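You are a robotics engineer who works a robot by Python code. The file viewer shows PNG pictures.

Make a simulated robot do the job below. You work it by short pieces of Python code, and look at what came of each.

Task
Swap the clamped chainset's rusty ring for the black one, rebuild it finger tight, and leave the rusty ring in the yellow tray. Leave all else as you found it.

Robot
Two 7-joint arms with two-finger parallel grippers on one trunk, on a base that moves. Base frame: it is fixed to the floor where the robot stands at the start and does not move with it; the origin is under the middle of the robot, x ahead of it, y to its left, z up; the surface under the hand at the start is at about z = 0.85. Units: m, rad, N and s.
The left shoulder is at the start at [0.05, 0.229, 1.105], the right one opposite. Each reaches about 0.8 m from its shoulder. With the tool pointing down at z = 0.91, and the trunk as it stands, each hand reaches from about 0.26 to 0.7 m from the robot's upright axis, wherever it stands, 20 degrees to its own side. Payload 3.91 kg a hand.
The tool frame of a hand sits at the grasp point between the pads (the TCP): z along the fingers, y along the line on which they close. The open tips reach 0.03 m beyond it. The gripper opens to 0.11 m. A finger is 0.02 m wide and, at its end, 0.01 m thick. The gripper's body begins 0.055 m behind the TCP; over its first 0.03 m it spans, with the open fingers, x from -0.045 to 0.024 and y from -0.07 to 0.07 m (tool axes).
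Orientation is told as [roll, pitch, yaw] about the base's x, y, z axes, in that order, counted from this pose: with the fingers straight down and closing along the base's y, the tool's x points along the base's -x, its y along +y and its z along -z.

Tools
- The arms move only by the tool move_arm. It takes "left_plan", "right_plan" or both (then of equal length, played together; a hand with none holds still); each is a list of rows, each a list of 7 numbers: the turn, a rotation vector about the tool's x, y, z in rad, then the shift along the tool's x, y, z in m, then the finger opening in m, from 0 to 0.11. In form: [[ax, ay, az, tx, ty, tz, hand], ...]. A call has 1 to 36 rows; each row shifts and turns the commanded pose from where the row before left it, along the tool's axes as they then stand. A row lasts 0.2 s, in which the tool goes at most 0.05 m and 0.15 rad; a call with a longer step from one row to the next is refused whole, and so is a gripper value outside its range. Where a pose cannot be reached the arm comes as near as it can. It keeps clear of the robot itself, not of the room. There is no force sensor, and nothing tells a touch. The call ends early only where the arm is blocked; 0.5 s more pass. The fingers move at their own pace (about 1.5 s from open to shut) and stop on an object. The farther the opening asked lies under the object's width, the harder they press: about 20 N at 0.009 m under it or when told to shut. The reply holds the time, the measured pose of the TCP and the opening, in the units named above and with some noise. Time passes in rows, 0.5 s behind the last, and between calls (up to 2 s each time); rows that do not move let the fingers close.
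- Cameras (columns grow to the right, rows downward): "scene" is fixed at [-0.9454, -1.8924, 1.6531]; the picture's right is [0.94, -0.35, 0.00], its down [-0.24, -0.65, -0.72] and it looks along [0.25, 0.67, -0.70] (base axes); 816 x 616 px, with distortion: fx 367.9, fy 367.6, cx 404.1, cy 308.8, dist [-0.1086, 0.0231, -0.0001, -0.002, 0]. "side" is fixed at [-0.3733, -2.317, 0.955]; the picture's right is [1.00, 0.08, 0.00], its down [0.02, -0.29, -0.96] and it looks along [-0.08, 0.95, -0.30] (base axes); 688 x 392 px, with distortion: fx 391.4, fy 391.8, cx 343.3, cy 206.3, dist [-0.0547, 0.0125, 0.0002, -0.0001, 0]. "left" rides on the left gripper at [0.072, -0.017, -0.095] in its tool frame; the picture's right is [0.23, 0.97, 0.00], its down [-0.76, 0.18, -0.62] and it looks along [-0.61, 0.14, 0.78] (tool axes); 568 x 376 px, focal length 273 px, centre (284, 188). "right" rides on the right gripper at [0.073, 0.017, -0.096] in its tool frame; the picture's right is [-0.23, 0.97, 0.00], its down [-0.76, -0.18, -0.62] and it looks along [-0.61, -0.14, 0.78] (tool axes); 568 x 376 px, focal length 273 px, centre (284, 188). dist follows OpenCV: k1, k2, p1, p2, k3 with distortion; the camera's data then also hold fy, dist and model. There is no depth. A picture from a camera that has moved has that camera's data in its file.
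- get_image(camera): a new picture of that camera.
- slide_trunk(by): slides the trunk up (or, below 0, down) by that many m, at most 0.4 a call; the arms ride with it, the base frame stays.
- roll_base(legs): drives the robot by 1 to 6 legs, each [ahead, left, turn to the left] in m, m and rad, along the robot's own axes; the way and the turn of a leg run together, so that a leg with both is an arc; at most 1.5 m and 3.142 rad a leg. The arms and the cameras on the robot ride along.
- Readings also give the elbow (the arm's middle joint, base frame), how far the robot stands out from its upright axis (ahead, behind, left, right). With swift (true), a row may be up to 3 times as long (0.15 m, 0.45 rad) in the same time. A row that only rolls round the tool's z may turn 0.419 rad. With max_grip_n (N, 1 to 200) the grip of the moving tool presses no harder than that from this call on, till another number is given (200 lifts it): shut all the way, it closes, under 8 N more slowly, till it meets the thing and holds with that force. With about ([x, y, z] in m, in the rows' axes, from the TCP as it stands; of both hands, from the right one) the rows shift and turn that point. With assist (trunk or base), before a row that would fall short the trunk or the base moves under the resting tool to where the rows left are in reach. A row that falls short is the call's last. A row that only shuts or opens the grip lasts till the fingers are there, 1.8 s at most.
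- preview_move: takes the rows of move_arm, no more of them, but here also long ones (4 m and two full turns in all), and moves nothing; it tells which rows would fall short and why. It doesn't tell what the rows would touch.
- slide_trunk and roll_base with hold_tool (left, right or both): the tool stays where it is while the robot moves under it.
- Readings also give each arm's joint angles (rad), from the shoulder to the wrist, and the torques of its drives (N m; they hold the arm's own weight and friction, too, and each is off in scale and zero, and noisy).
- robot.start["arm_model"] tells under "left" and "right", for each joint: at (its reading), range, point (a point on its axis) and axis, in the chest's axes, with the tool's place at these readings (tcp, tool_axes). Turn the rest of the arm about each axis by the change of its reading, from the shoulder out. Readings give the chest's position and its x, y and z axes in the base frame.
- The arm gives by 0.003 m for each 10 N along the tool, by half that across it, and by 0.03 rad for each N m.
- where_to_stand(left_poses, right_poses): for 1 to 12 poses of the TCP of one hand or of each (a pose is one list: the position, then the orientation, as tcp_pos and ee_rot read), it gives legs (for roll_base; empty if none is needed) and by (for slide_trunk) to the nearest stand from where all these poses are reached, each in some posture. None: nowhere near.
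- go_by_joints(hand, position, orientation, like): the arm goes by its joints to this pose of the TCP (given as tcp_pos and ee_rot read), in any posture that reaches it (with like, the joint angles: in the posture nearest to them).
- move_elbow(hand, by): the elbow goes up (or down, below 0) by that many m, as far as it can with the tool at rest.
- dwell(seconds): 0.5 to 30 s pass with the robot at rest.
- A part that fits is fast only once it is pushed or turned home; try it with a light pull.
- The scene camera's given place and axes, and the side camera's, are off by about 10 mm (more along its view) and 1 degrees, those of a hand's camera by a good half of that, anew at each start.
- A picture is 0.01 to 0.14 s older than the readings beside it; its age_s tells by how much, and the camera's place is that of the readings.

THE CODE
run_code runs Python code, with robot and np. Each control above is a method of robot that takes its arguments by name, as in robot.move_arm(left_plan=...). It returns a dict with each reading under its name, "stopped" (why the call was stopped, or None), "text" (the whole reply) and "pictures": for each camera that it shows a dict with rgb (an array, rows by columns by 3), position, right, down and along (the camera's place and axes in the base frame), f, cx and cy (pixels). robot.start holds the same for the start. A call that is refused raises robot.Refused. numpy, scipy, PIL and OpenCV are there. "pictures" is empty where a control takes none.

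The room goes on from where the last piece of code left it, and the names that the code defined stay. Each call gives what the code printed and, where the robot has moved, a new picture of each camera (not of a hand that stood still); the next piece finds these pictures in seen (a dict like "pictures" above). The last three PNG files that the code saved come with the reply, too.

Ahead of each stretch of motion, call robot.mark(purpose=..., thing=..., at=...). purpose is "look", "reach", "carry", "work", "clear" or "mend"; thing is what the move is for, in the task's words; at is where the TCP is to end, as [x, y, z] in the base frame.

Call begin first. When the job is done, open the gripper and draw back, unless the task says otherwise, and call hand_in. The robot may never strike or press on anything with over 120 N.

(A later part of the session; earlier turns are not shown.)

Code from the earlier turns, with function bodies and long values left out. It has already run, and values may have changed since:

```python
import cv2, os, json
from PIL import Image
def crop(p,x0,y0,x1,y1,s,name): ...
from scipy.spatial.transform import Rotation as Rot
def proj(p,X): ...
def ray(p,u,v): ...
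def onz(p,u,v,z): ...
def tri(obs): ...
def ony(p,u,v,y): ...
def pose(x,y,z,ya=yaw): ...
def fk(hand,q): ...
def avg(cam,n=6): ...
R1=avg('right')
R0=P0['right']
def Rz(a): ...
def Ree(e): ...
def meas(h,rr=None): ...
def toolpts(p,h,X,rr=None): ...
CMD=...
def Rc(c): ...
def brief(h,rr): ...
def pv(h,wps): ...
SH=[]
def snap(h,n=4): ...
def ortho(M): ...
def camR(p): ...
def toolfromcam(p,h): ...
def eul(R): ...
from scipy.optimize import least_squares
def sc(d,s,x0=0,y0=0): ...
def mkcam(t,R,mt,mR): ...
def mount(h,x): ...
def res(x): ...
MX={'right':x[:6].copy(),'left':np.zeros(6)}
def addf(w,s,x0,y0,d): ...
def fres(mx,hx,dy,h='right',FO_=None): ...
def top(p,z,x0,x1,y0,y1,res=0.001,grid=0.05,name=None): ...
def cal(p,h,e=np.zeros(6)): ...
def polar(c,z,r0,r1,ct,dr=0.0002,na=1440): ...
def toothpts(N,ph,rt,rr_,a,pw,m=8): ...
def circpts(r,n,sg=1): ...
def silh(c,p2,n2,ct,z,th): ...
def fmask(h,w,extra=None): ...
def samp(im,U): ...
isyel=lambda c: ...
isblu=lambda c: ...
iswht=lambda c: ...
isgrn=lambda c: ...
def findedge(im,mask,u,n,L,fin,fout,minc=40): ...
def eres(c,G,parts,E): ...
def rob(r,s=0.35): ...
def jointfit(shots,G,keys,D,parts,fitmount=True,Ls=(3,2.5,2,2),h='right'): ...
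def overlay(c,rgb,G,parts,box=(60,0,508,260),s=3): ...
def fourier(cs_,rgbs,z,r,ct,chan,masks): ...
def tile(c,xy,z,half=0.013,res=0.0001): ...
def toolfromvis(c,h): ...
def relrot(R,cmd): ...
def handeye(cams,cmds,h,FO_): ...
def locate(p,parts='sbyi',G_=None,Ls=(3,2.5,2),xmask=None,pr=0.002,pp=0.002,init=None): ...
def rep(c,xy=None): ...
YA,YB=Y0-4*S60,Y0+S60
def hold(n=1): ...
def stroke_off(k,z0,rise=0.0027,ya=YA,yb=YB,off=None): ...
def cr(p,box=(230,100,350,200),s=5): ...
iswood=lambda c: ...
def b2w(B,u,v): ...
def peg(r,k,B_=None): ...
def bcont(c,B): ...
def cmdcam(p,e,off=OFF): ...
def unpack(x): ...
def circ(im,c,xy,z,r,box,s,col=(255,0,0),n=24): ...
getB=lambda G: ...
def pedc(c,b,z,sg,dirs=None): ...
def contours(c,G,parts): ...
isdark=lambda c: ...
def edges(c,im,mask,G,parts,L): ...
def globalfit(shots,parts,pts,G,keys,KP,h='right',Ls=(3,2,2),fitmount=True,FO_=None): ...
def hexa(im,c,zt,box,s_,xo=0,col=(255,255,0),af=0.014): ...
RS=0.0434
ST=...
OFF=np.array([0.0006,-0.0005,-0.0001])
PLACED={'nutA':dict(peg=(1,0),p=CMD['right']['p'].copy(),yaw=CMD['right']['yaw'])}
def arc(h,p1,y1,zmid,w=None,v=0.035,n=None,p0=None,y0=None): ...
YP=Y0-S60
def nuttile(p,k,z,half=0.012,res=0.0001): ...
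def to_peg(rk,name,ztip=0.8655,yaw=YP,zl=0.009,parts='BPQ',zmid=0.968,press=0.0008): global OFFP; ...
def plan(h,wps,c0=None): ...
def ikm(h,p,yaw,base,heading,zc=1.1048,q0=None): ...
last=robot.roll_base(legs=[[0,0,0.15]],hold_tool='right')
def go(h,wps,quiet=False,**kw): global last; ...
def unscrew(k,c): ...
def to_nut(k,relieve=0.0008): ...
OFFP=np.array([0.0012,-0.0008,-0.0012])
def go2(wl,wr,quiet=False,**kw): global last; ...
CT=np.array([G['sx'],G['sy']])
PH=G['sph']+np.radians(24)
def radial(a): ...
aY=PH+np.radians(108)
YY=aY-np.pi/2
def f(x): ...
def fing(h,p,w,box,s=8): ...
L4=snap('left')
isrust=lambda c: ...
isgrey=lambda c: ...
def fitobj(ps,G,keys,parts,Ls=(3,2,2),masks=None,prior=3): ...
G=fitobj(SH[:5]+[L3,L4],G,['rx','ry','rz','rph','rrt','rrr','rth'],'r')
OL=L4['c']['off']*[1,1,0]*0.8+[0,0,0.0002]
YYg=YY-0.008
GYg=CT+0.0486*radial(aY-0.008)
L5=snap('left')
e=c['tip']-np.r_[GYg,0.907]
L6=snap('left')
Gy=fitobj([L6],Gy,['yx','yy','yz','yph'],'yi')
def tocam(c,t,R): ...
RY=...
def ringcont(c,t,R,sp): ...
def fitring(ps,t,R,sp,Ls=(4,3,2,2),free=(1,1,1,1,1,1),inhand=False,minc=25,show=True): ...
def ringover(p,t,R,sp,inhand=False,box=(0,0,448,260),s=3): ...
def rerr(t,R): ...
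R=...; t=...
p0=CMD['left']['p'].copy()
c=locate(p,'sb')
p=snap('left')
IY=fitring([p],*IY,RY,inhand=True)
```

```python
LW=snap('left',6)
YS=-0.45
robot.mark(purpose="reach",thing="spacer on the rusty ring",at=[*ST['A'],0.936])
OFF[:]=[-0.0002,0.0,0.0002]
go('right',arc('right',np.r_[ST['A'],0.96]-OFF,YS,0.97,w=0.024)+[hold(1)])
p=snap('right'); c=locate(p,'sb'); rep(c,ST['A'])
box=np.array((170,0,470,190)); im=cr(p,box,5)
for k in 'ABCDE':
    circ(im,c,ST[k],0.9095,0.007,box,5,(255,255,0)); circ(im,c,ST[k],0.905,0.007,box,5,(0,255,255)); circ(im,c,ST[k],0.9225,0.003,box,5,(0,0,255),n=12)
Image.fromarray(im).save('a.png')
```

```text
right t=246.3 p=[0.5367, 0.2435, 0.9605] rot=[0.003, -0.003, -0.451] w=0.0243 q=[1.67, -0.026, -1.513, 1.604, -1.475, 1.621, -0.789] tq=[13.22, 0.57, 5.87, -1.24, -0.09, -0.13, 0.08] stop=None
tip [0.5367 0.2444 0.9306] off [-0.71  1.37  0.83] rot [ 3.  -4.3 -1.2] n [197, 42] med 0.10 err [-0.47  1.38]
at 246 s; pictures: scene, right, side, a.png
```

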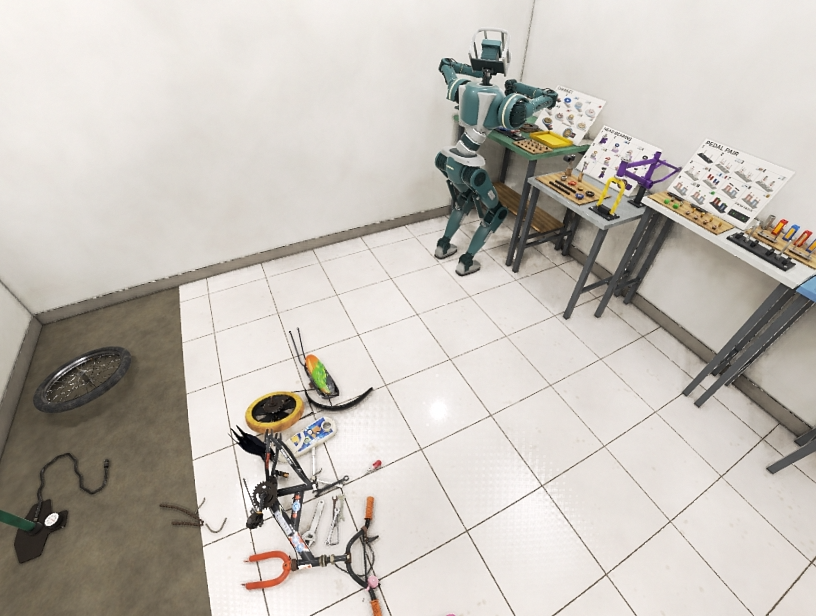

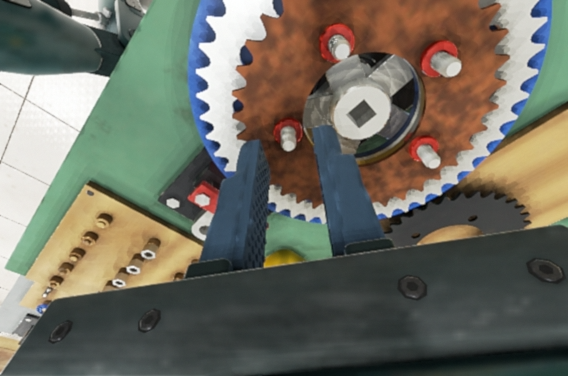

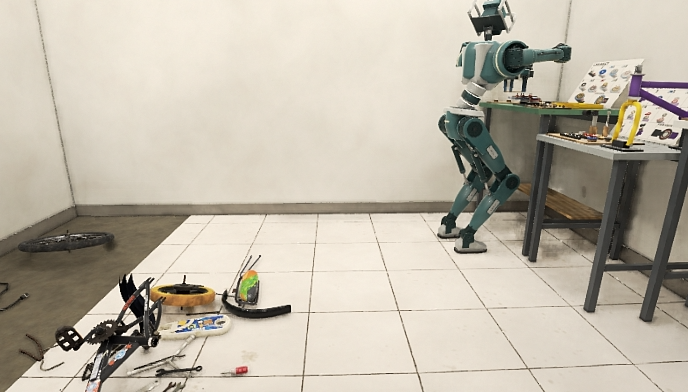

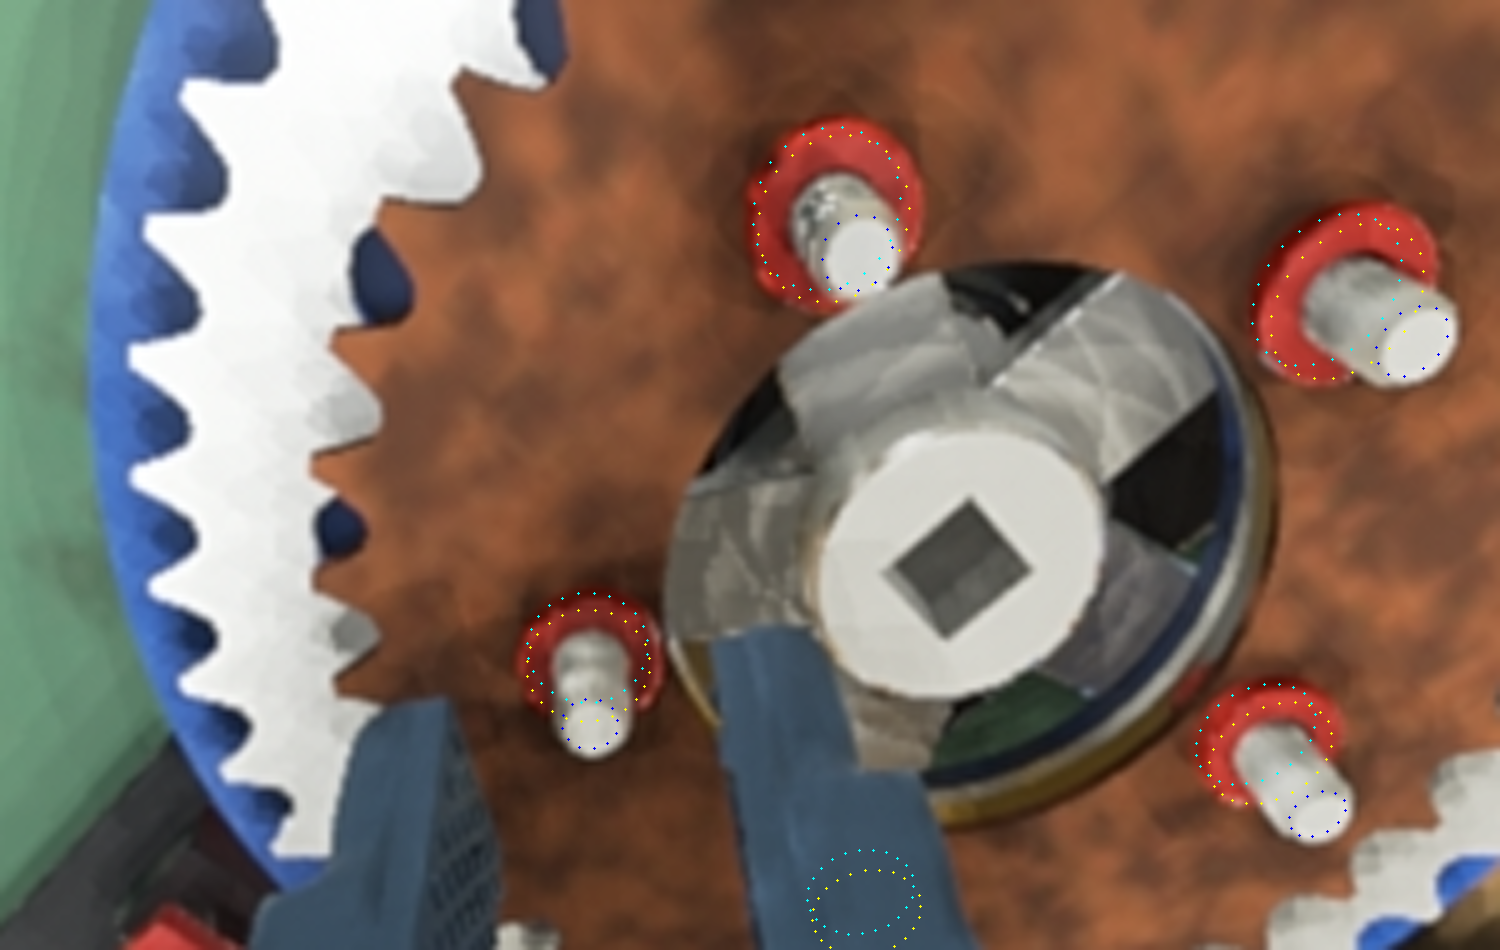

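```python
ZS=0.9058
def pick_spacer(k,c):
    h='right'; o=c['off'].copy(); o[:2]=0.7*o[:2]+0.3*OFF[:2]; o[2]=0.5*(o[2]+OFF[2])
    go(h,[dict(p=np.r_[ST[k],0.952]-o,v=0.01),dict(p=np.r_[ST[k],ZS+0.03]-o,v=0.005),hold(1)],quiet=True)
    p=snap(h); c=locate(p,'sb'); rep(c,ST[k]); e=c['tip']-np.r_[ST[k],ZS]; OFF[:]=0.4*OFF+0.6*c['off']
    assert np.abs(e).max()<0.0025
    go(h,([dict(p=CMD[h]['p']-0.8*e),hold(1)] if np.abs(e).max()>0.0006 else [])+[dict(w=0.004)],quiet=True)
    p2=snap(h); c=locate(p2,'sb'); rep(c,ST[k]); w=last['right_grip_width']; print('w',w); assert 0.0135<w<0.0165
    zg=c['tip'][2]
    robot.mark(purpose="carry",thing="spacer off its stud",at=[*ST[k],0.958])
    go(h,[dict(p=CMD[h]['p']+[0,0,0.022],v=0.003),hold(1)],quiet=True)
    p3=snap(h); c=locate(p3,'sb'); rep(c,ST[k]); print('w',last['right_grip_width'])
    return zg,[p,p2,p3]
zg,ps=pick_spacer('A',c); Image.fromarray(np.hstack([cr(q,s=4) for q in ps])).save('a.png')
```

```text
tip [0.5367 0.2415 0.9065] off [-1.02 -0.6   1.24] rot [ 3.9 -3.8 -2.6] n [139, 25] med 0.11 err [-0.46 -1.53]
tip [0.5374 0.2433 0.9063] off [-0.68 -0.11  1.64] rot [ 2.6 -1.9 -1.3] n [136, 24] med 0.09 err [0.27 0.22]
w 0.0147
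tip [0.5385 0.244  0.9261] off [ 0.36  0.66 -0.51] rot [ 2.  -2.2 -1.8] n [190, 37] med 0.07 err [1.3  0.99]
w 0.0146
at 251 s; pictures: scene, right, side, a.png
```

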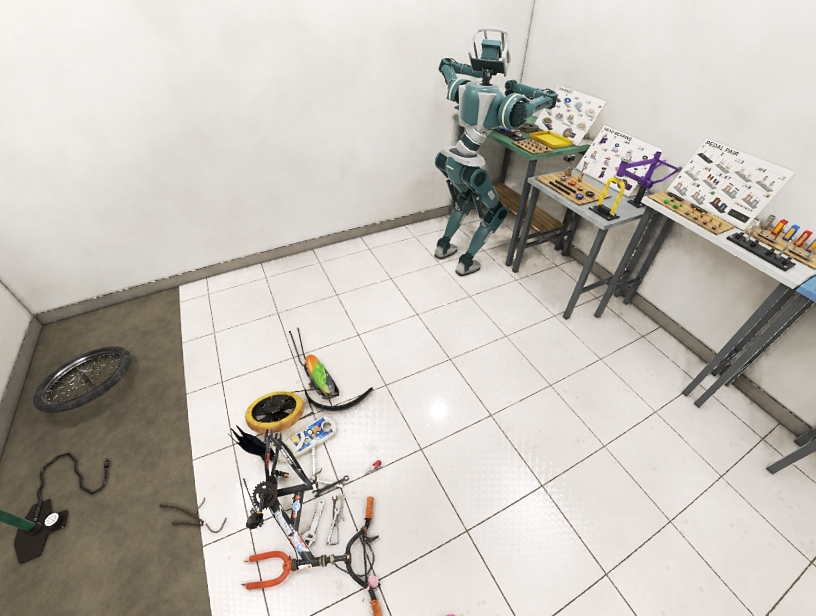

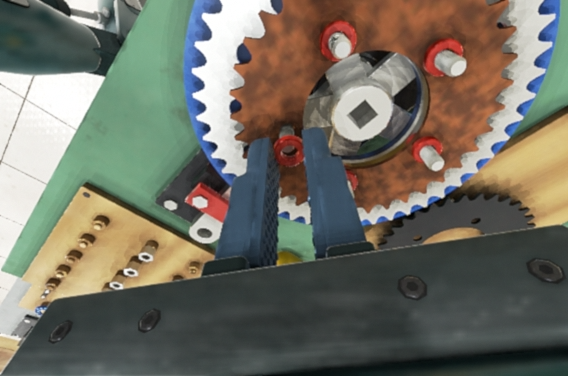

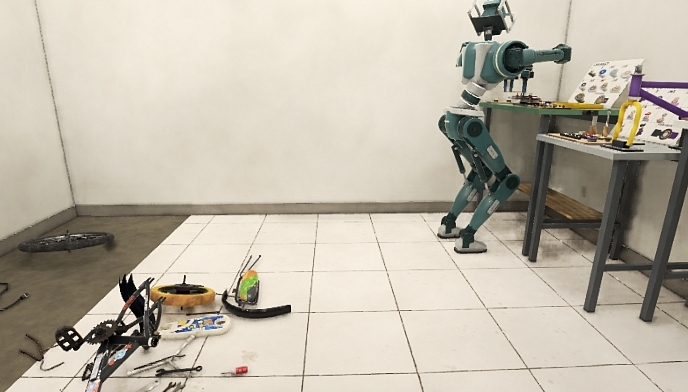

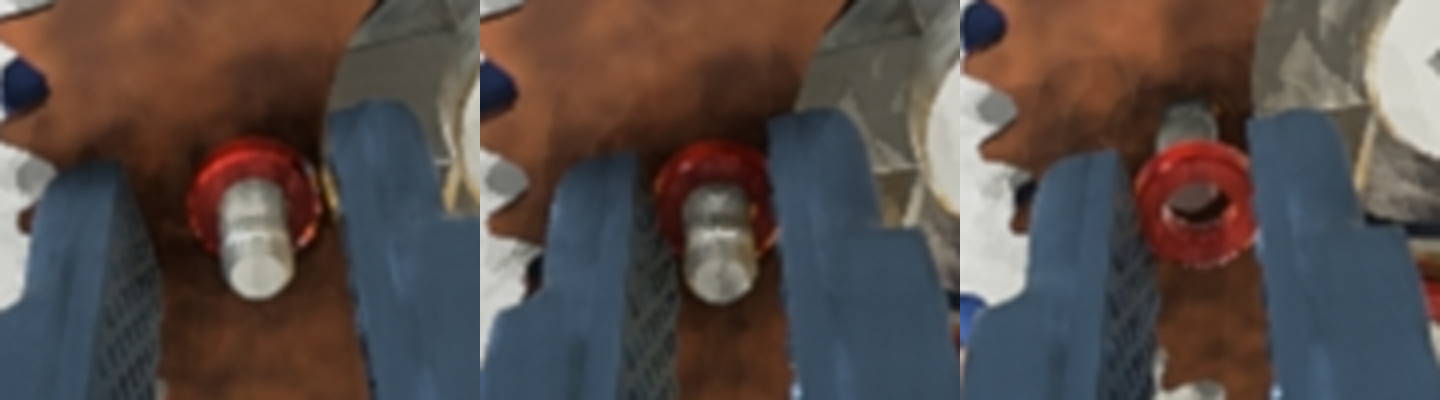

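```python
def hover_peg(rk,name,ztip,yaw=YP,zmid=0.962,hz=0.009,settle=2):
    h='right'; xy=peg(*rk); zh=ztip+0.03+hz-OFFP[2]
    robot.mark(purpose="carry",thing=name+" to a peg",at=[*xy,ztip+0.03])
    go(h,arc(h,np.r_[xy-OFFP[:2],zh+0.009],yaw,zmid)+[dict(p=np.r_[xy-OFFP[:2],zh],v=0.005),hold(settle)],quiet=True)
    p=snap(h); c=locate(p,'BPQ'); rep(c,xy); return p,c
OFFP=np.array([0.0012,-0.0005,-0.0008])
p,c=hover_peg((2,0),'spacer',0.8643,settle=1)
last=robot.dwell(seconds=0.5); p=snap('right'); c=locate(p,'BPQ'); rep(c,peg(2,0))
Image.fromarray(overlay(c,p['rgb'],G,'BPQ')).save('a.png')
```

```text
tip [0.622  0.0419 0.8731] off [ 1.95 -0.81 -0.94] rot [-0.3  2.   3.1] n [59, 39, 47] med 0.13 err [ 0.76 -0.25]
tip [0.6217 0.0417 0.873 ] off [ 1.65 -0.95 -1.03] rot [0.3 2.5 2.6] n [56, 40, 47] med 0.15 err [ 0.47 -0.39]
at 254 s; pictures: scene, right, side, a.png
```

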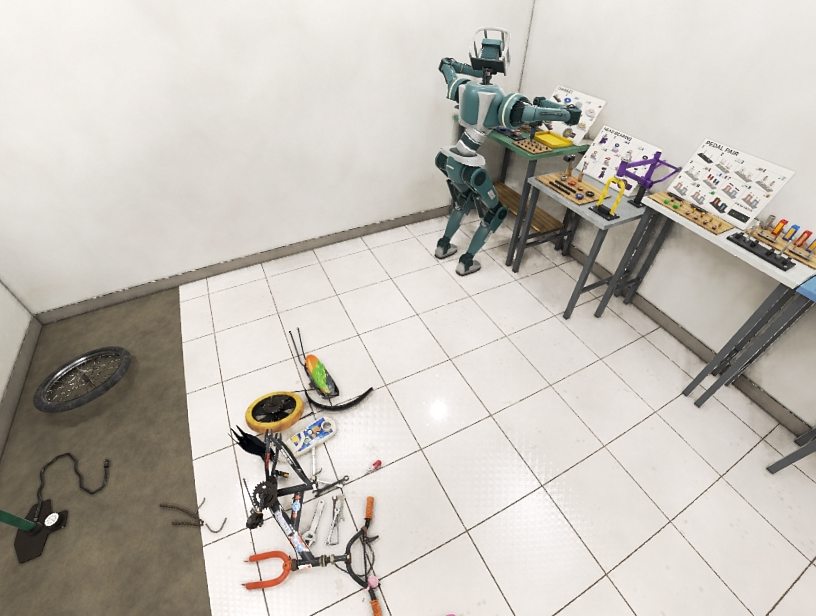

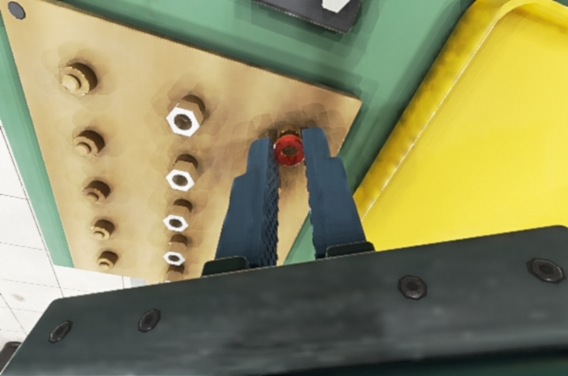

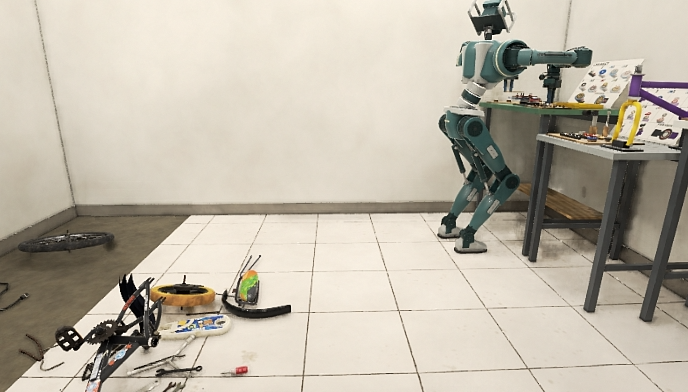

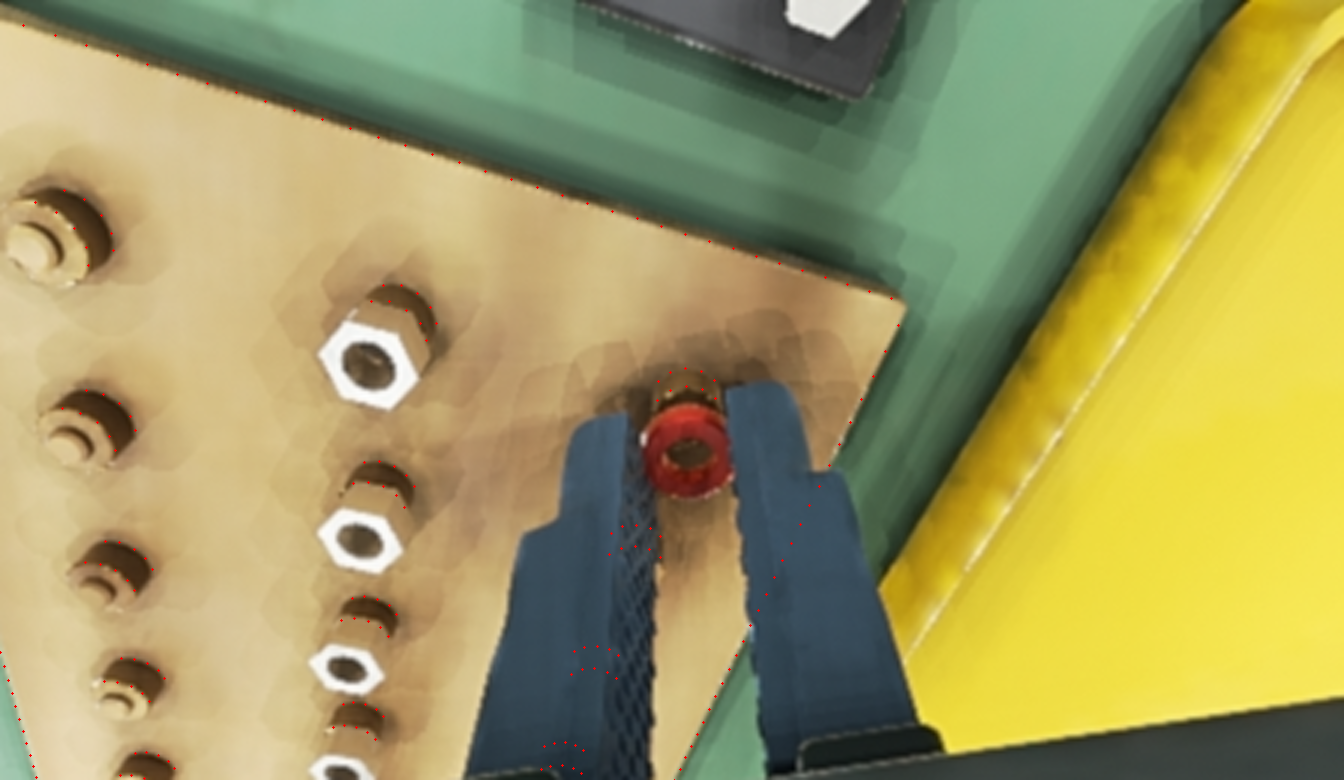

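```python
def set_peg(rk,name,ztip,c,press=0.0006):
    global OFFP
    h='right'; xy=peg(*rk); e=c['tip'][:2]-xy; o=c['off']; OFFP=0.6*OFFP+0.4*o
    assert c['med']<0.3 and np.abs(e).max()<0.003
    p1=CMD[h]['p'].copy(); p1[:2]-=0.55*e
    go(h,[dict(p=p1-[0,0,0.003]),dict(p=np.r_[p1[:2],ztip+0.03-o[2]-press],v=0.003),hold(1)],quiet=True)
    p=snap(h); c=locate(p,'BPQ'); rep(c,xy); PLACED[name]=dict(peg=rk,tip=c['tip'].copy(),yaw=CMD[h]['yaw'])
    return p,c
p,c=set_peg((2,0),'spacer A',0.8643,c); Image.fromarray(cr(p)).save('a.png')
```

```text
tip [0.6213 0.0429 0.865 ] off [1.51 0.03 0.24] rot [-0.1  0.7  2.5] n [54, 36, 43] med 0.13 err [0.07 0.77]
at 255 s; pictures: scene, right, side, a.png
```

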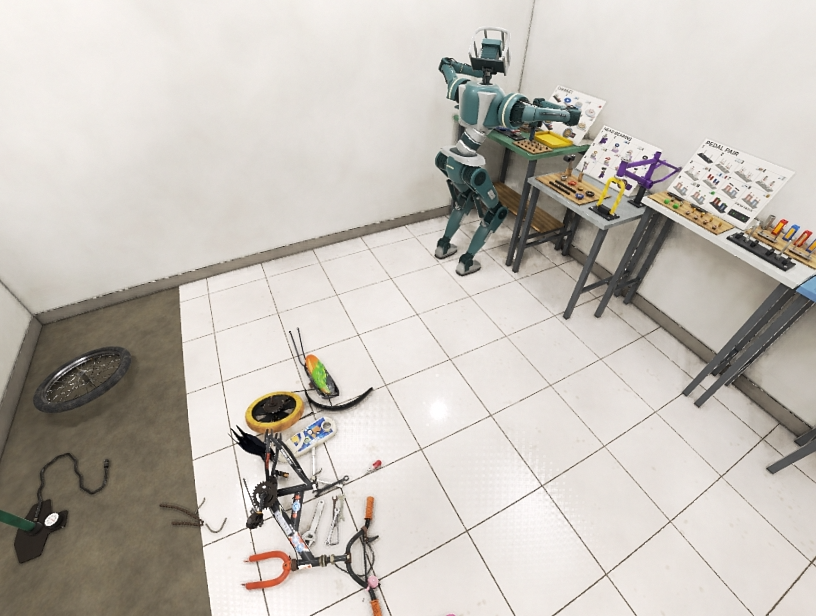

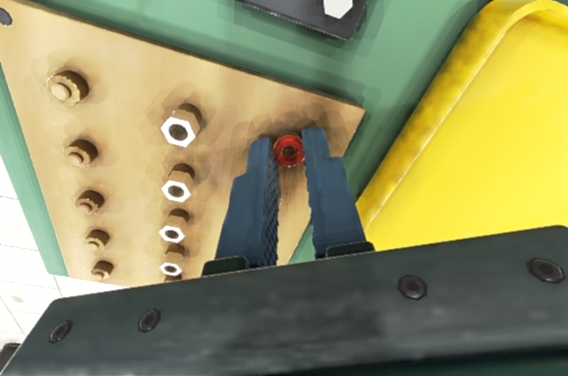

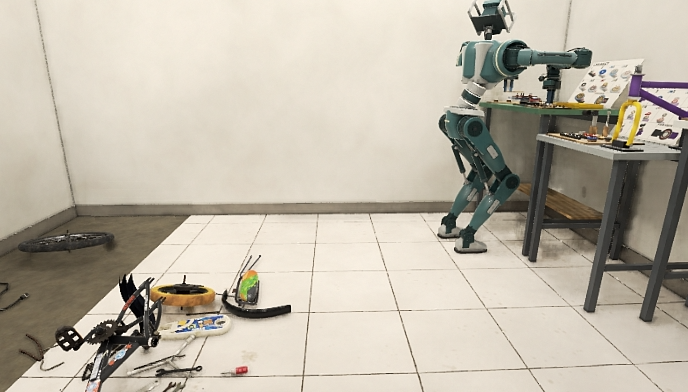

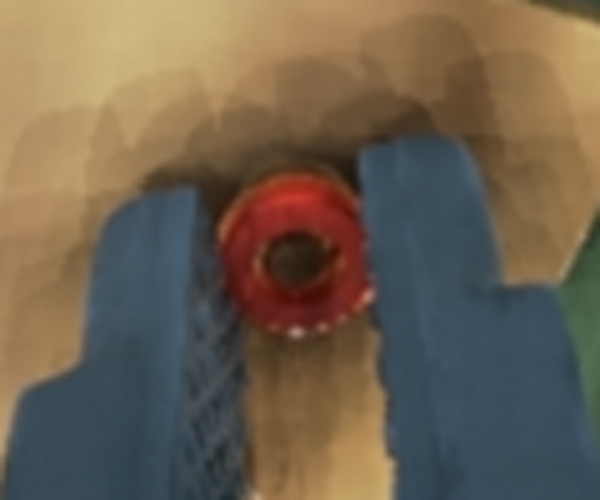

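```python
def release_peg(thing,relieve=0.0005):
    h='right'; p0=CMD[h]['p'].copy()
    robot.mark(purpose="clear",thing=thing+" on its peg",at=list(p0+[0,0,0.016]))
    go(h,[dict(p=p0+[0,0,relieve]),dict(w=0.024)],quiet=True); q=snap(h); locate(q,'BPQ'); return q
def spacer_off(k,rk):
    h='right'; q=release_peg('spacer'); p1=CMD[h]['p']+[0,0,0.014]
    robot.mark(purpose="reach",thing="spacer on the rusty ring",at=[*ST[k],0.936])
    go(h,[dict(p=p1,v=0.007)]+arc(h,np.r_[ST[k],0.962]-OFF,YS,0.968,w=0.024,p0=p1)+[dict(p=np.r_[ST[k],0.95]-OFF,v=0.008),dict(p=np.r_[ST[k],ZS+0.03]-OFF,v=0.005),hold(1)],quiet=True)
    p=snap(h); c=locate(p,'sb'); rep(c,ST[k]); e=c['tip']-np.r_[ST[k],ZS]; OFF[:]=0.5*OFF+0.5*c['off']
    assert np.abs(e).max()<0.003
    go(h,([dict(p=CMD[h]['p']-e*[0.55,0.55,0.9]),hold(1)] if np.abs(e).max()>0.0007 else [])+[dict(w=0.004)],quiet=True)
    p2=snap(h); c=locate(p2,'sb'); rep(c,ST[k]); w=last['right_grip_width']; assert 0.0135<w<0.0165,w
    zg=c['tip'][2]; assert zg<0.9075
    robot.mark(purpose="carry",thing="spacer off its stud",at=[*ST[k],0.958])
    go(h,[dict(p=CMD[h]['p']+[0,0,0.0235],v=0.003),hold(1)],quiet=True)
    p3=snap(h); c=locate(p3,'sb'); rep(c,ST[k]); w=last['right_grip_width']; assert 0.0135<w<0.0165 and c['tip'][2]>0.925,w
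    zt=0.8637+(zg-0.905)
    p4,c=hover_peg(rk,'spacer',zt,settle=1); p5,c=set_peg(rk,'spacer '+k,zt,c)
    assert c['tip'][2]<zt+0.0015,(c['tip'],zt)
    return np.hstack([cr(x,(245,115,335,185),4) for x in(q,p2,p3,p5)])
def creep():
    p=snap('left',6); t,R=fitring([p],*IY,RY,inhand=True); d=np.abs(p['rgb'].astype(int)-LW['rgb'].astype(int)).mean(); print('left w',last['left_grip_width'],'img diff',round(d,2)); return p
OFF[:]=[-0.0007,0.0002,0.0012]
Image.fromarray(spacer_off('E',(2,1))).save('a.png'); fitring([LW],*IY,RY,inhand=True); p=creep()
```

```text
tip [0.5887 0.2499 0.9064] off [0.11 1.11 1.84] rot [ 1.5 -1.  -3.6] n [161, 29] med 0.11 err [0.83 0.9 ]
tip [0.5876 0.2488 0.9064] off [-0.48  0.44  2.33] rot [ 1.4 -0.9  1.7] n [163, 26] med 0.11 err [-0.19 -0.22]
tip [0.5877 0.2487 0.9274] off [-0.39  0.33 -0.16] rot [ 2.4 -1.5  0.1] n [163, 30] med 0.09 err [-0.11 -0.33]
tip [0.6254 0.0072 0.8731] off [ 1.3   0.43 -1.82] rot [-0.4  2.5  0. ] n [47, 40, 45] med 0.19 err [-0.03  1.09]
tip [0.6258 0.0063 0.8652] off [ 1.59  0.14 -1.13] rot [-0.1  2.4  0.1] n [31, 43, 42] med 0.16 err [0.32 0.22]
ring [-0.0008 -0.048   0.0247] n [257] med 0.30 moved [ 0.    0.01 -0.02 -0.1   0.03 -0.1 ]
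ring [-0.0007 -0.048   0.0247] n [261] med 0.30 moved [ 0.1  -0.01  0.02 -0.76 -0.6   1.85]
left w 0.031 img diff 6.25
at 266 s; pictures: scene, right, side, a.png
```

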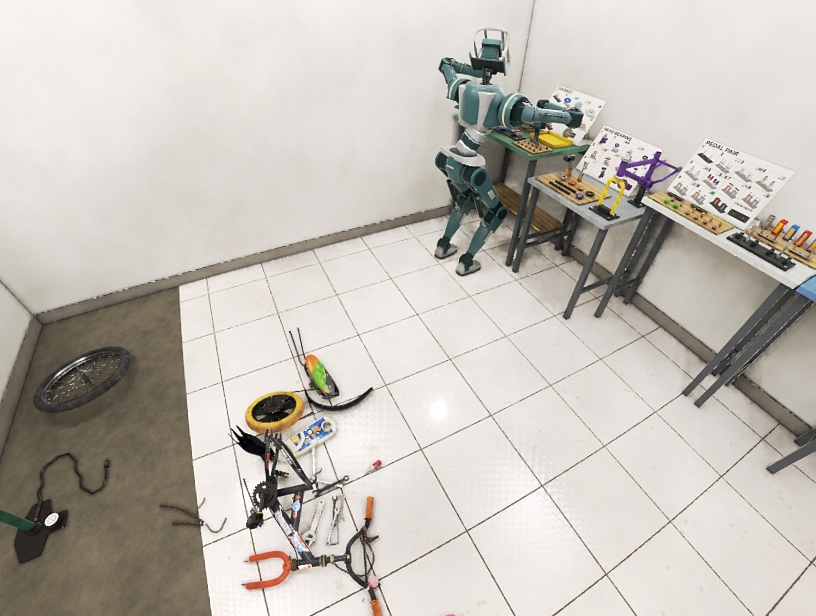

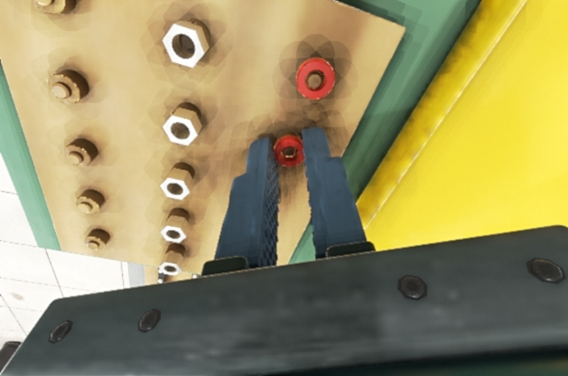

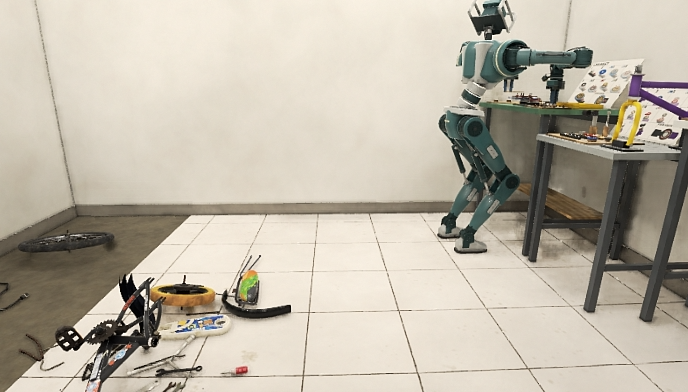

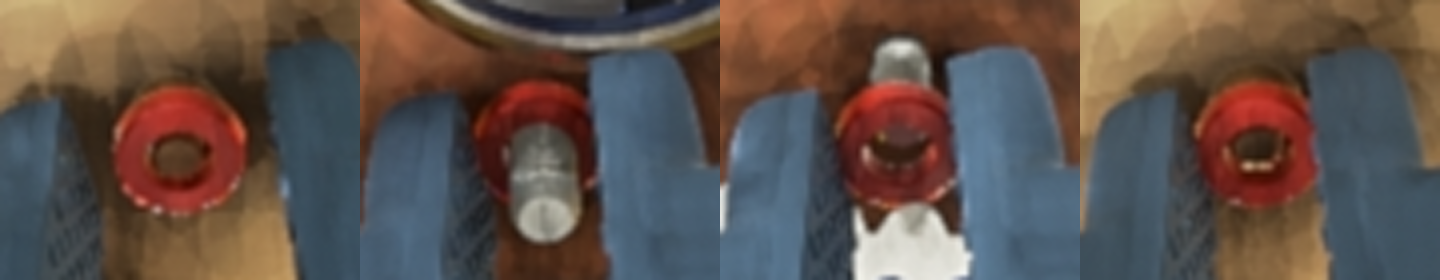

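```python
ZS=0.9068; OFF[:]=[-0.0002,0.0006,0.0008]
ims=[]
for k,rk in(('D',(2,2)),('C',(2,3)),('B',(2,4))):
    print(k); ims.append(spacer_off(k,rk)); Image.fromarray(np.vstack(ims)).save('a.png')
p=creep()
```

```text
D
tip [0.5974 0.2994 0.9063] off [-0.67  1.07  0.38] rot [ 3.2 -1.5  0.8] n [158, 32] med 0.11 err [-0.47  0.42]
tip [0.5973 0.2992 0.9063] off [-0.75  0.87  0.33] rot [ 2.4 -1.5  0.8] n [156, 33] med 0.09 err [-0.55  0.22]
tip [0.5977 0.2996 0.9289] off [-0.39  1.2  -0.53] rot [ 4.  -1.   0.8] n [180, 43] med 0.09 err [-0.19  0.55]
tip [ 0.6297 -0.0299  0.8734] off [ 1.4  -0.16 -1.84] rot [ 4.4 -0.9  0.5] n [52, 31, 35] med 0.15 err [0.05 0.09]
tip [ 0.6296 -0.0305  0.865 ] off [ 1.43 -0.74 -1.22] rot [ 5.2 -0.9  0.9] n [30, 30, 34] med 0.15 err [ 0.   -0.55]
C
tip [0.5533 0.3246 0.9063] off [-0.45  1.44  0.01] rot [ 1.4 -3.9 -3.1] n [239, 61] med 0.12 err [-0.04  0.58]
tip [0.553  0.324  0.9063] off [-0.78  0.9   0.02] rot [ 0.5 -2.2 -2.6] n [250, 64] med 0.12 err [-0.37  0.03]
tip [0.5536 0.3244 0.9298] off [-0.19  1.3   0.03] rot [ 2.1 -4.  -3.1] n [257, 64] med 0.09 err [0.22 0.44]
tip [ 0.6336 -0.0678  0.8742] off [ 1.13 -2.04 -1.26] rot [ 1.6 -1.3 -0.1] n [56, 19, 20] med 0.17 err [-0.21 -1.82]
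tip [ 0.6347 -0.0665  0.8647] off [ 2.11 -1.69 -0.98] rot [ 2.6  0.1 -1. ] n [44, 27, 19] med 0.20 err [ 0.91 -0.5 ]
B
tip [0.5162 0.2892 0.9067] off [-0.11  0.89  0.22] rot [ 2.2 -2.3 -4. ] n [228, 70] med 0.10 err [ 0.33 -0.25]
tip [0.516  0.2891 0.9062] off [-0.28  0.81 -0.22] rot [ 1.7 -2.4 -3.8] n [236, 70] med 0.11 err [ 0.16 -0.34]
tip [0.5159 0.2892 0.9284] off [-0.4   0.95 -1.6 ] rot [ 2.1 -1.8 -4.2] n [260, 69] med 0.07 err [ 0.04 -0.19]
tip [ 0.6379 -0.1015  0.8737] off [ 1.23 -0.47 -1.64] rot [ 0.3  0.8 -1.8] n [51, 12, 9] med 0.14 err [-0.09  0.46]
tip [ 0.6387 -0.1024  0.8651] off [ 1.93 -1.13 -0.87] rot [ 2.   1.4 -1.6] n [44, 16, 8] med 0.17 err [ 0.65 -0.43]
ring [-0.0005 -0.048   0.0247] n [258] med 0.29 moved [ 0.29  0.    0.02 -1.48 -0.61  4.17]
left w 0.031 img diff 3.65
at 306 s; pictures: scene, right, side, a.png
```

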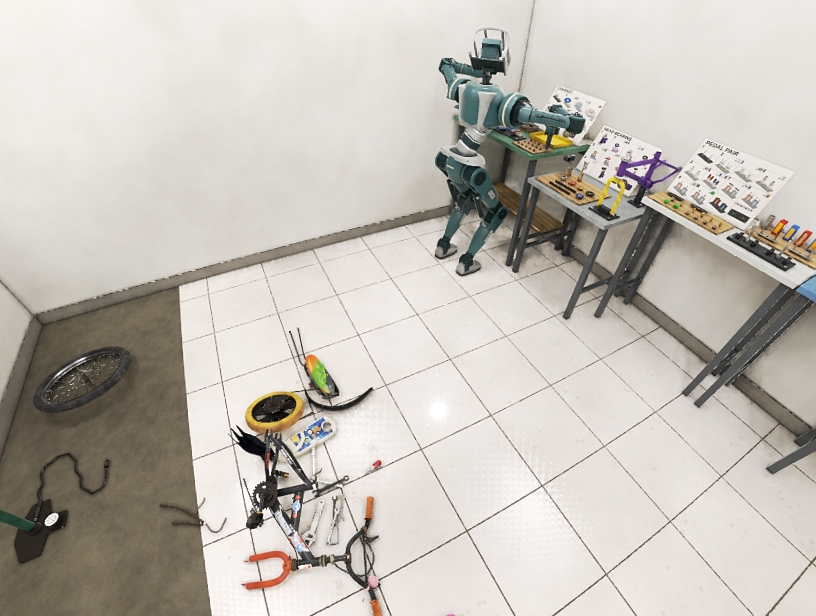

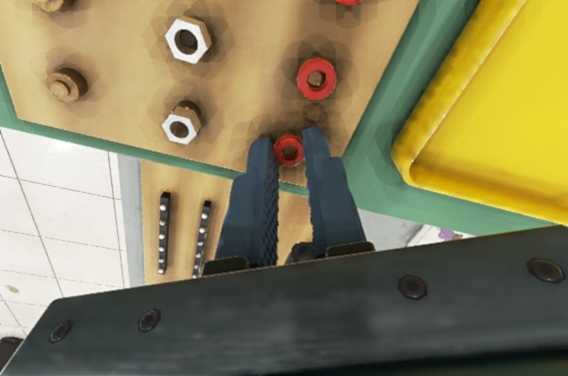

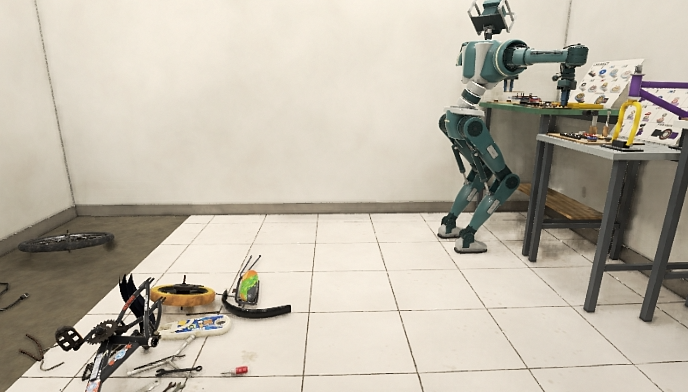

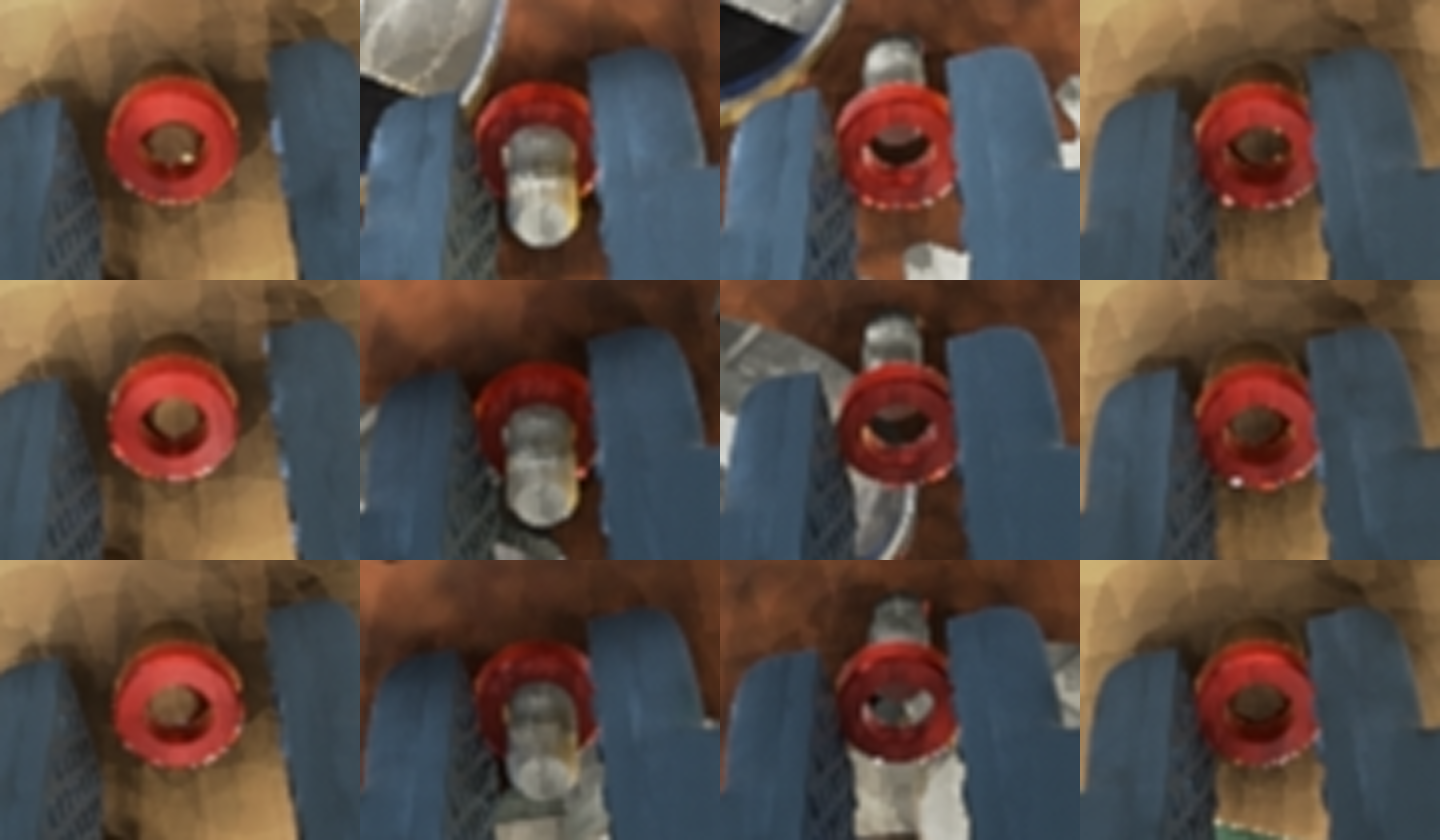

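```python
cR1=cal(R1,'right'); cR0=cal(R0,'right'); R1['c']=cR1; R1['h']='right'
top(cR1,0.853,0.63,0.9,-0.13,0.2,res=0.0004,grid=0.02,name='a.png'); top(cR0,0.853,0.63,0.9,-0.13,0.2,res=0.0004,grid=0.02,name='b.png')
isblk=lambda c:(c.max(-1)<105)&(c.max(-1)-c.min(-1)<16)
RK=dict(N=35,ph=0,rt=0.0750,rr=0.0672,ri=0.0338,th=0.002,thi=0.0,fin=isblk,fout=lambda c:~isblk(c))
cand=[p for p in SH if p['h']=='right' and 'c' in p and 'tip' in p['c'] and abs(p['cmd']['yaw']-YB)<0.01 and p['c']['tip'][2]<0.925]
sel=[cand[i] for i in(0,8,13,16,19,24)]
for p in sel: print(p['c']['tip'])
tK,RKw=fitring(sel+[R1],np.array([0.7545,0.2875,0.871]),Rz(np.radians(61)),RK,Ls=(5,4,3,2,2),free=(1,1,1,0,0,1),minc=18)
print(np.degrees(np.arctan2(RKw[1,0],RKw[0,0])))
Image.fromarray(np.vstack([ringover(sel[2],tK,RKw,RK,box=(0,100,250,270),s=4),ringover(R1,tK,RKw,RK,box=(318,0,568,150),s=4)])).save('c.png')
```

```text
[0.5374 0.2435 0.9146]
[0.5877 0.2491 0.9173]
[0.5979 0.2995 0.918 ]
[0.5972 0.2997 0.9225]
[0.5534 0.3237 0.9164]
[0.5159 0.289  0.9166]
ring [0.7499 0.2846 0.8773] n [5, 21, 47, 55, 38, 52, 9] med 0.60 moved [-4.6  -2.87  6.29 -0.    0.   40.07]
63.29567739381497
at 306 s; pictures: a.png, b.png, c.png
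```

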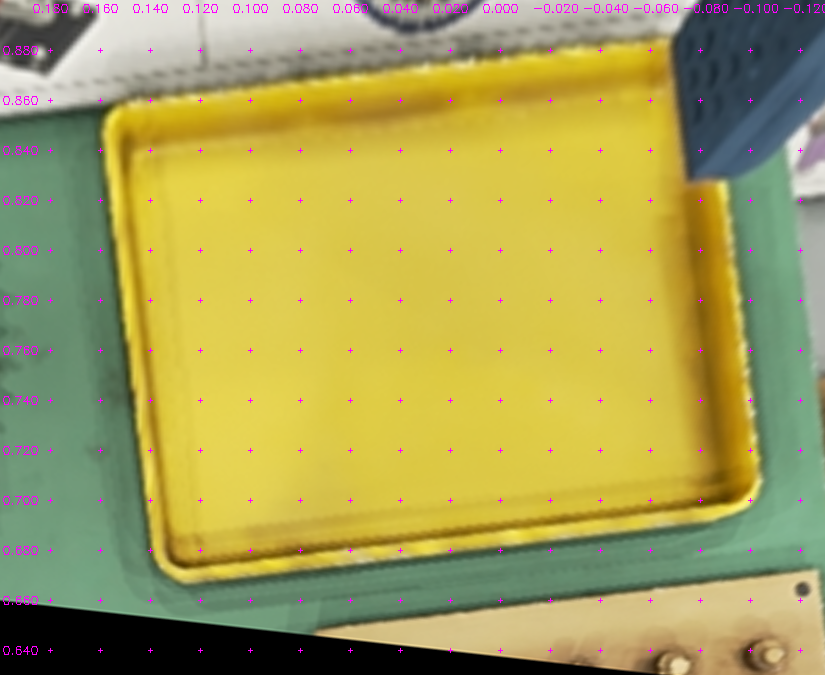

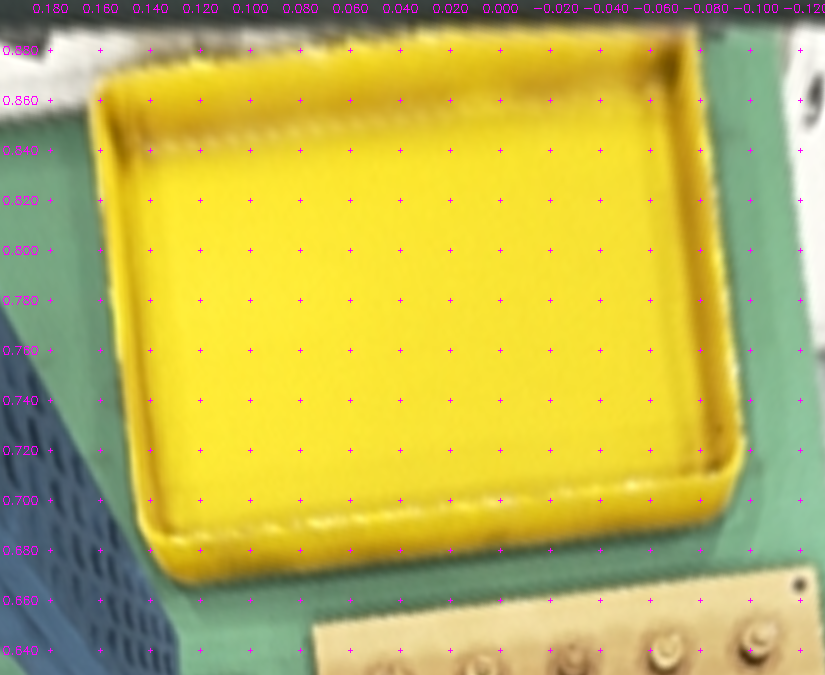

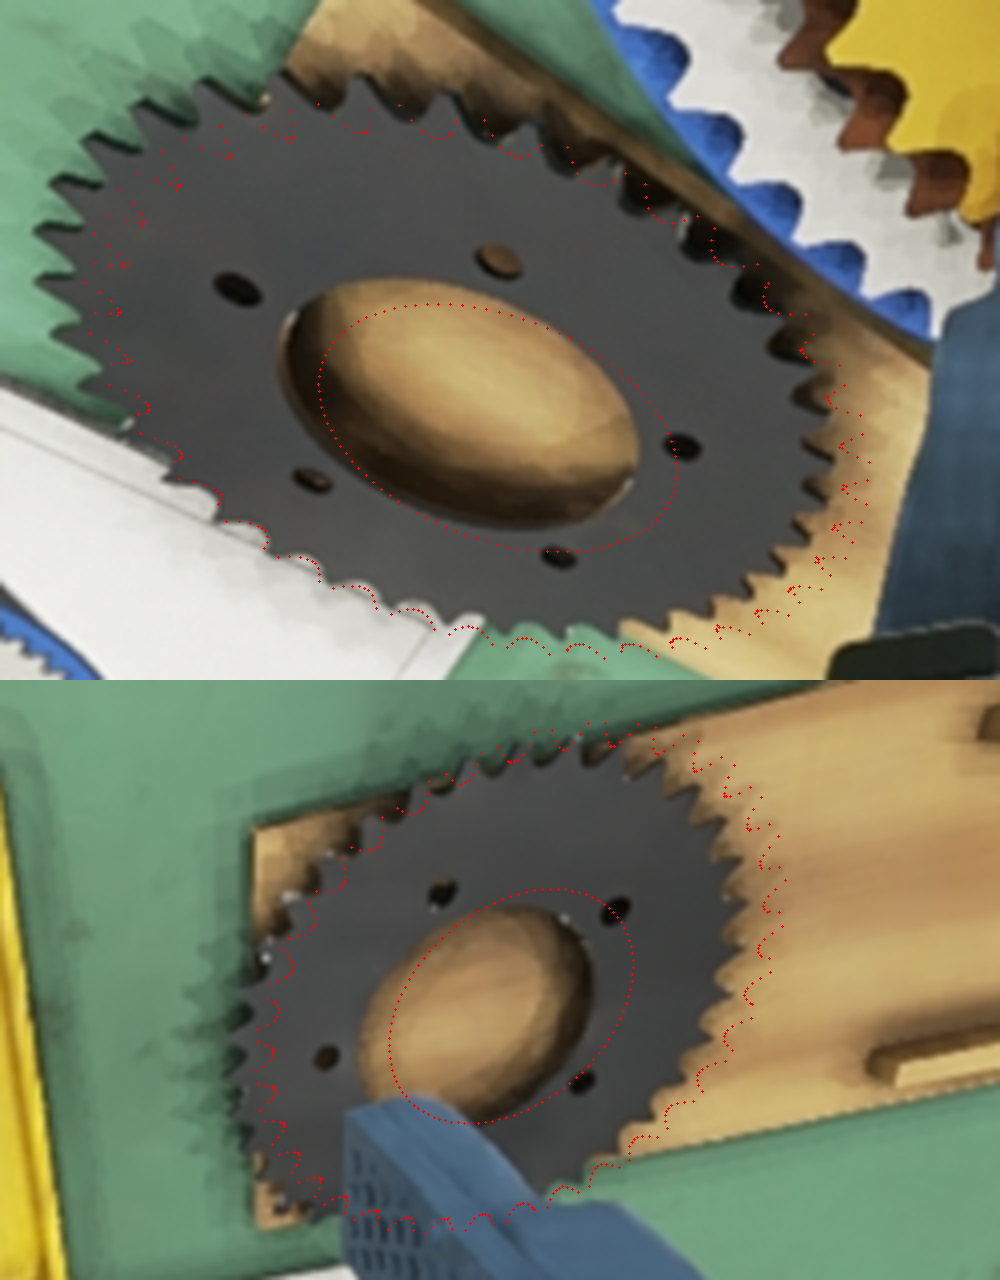

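```python
HO=[(sel[2]['c'],{0:(558/4,100+557/4),1:(683/4,100+447/4),2:(499/4,100+261/4),3:(238/4,100+289/4),4:(312/4,100+481/4)}),(cR1,{0:(318+581/4,402/4),1:(318+615/4,231/4),2:(318+443/4,212/4),3:(318+327/4,377/4)})]
def f(x): return np.concatenate([proj(c,np.r_[x[:2]+RS*radial(x[3]+k*2*np.pi/5),x[2]])-u for c,d in HO for k,u in d.items()])
s=least_squares(f,[0.75,0.28,0.871,1.06],x_scale=1e-3); print(s.x,s.fun.round(1))
tK,RKw=fitring(sel+[R1],s.x[:3],Rz(s.x[3]),RK,Ls=(3,2,2),free=(1,1,1,0,0,1),minc=18)
print(np.degrees(np.arctan2(RKw[1,0],RKw[0,0])))
Image.fromarray(np.vstack([ringover(sel[2],tK,RKw,RK,box=(0,100,250,270),s=4),ringover(R1,tK,RKw,RK,box=(318,0,568,150),s=4)])).save('c.png')
```

```text
[0.7541 0.2768 0.8744 1.0461] [ 0.5  0.4  0.7  0.   0.3 -0.3 -0.4 -0.4 -0.2 -0.1  0.3  0.7  0.2  0.1 -0.2  0.  -0.5  0.4]
ring [0.7545 0.277  0.8739] n [98, 129, 266, 292, 188, 115, 208] med 0.25 moved [ 0.39  0.12 -0.53 -0.    0.    0.94]
59.9914447199096
at 306 s; pictures: c.png
```

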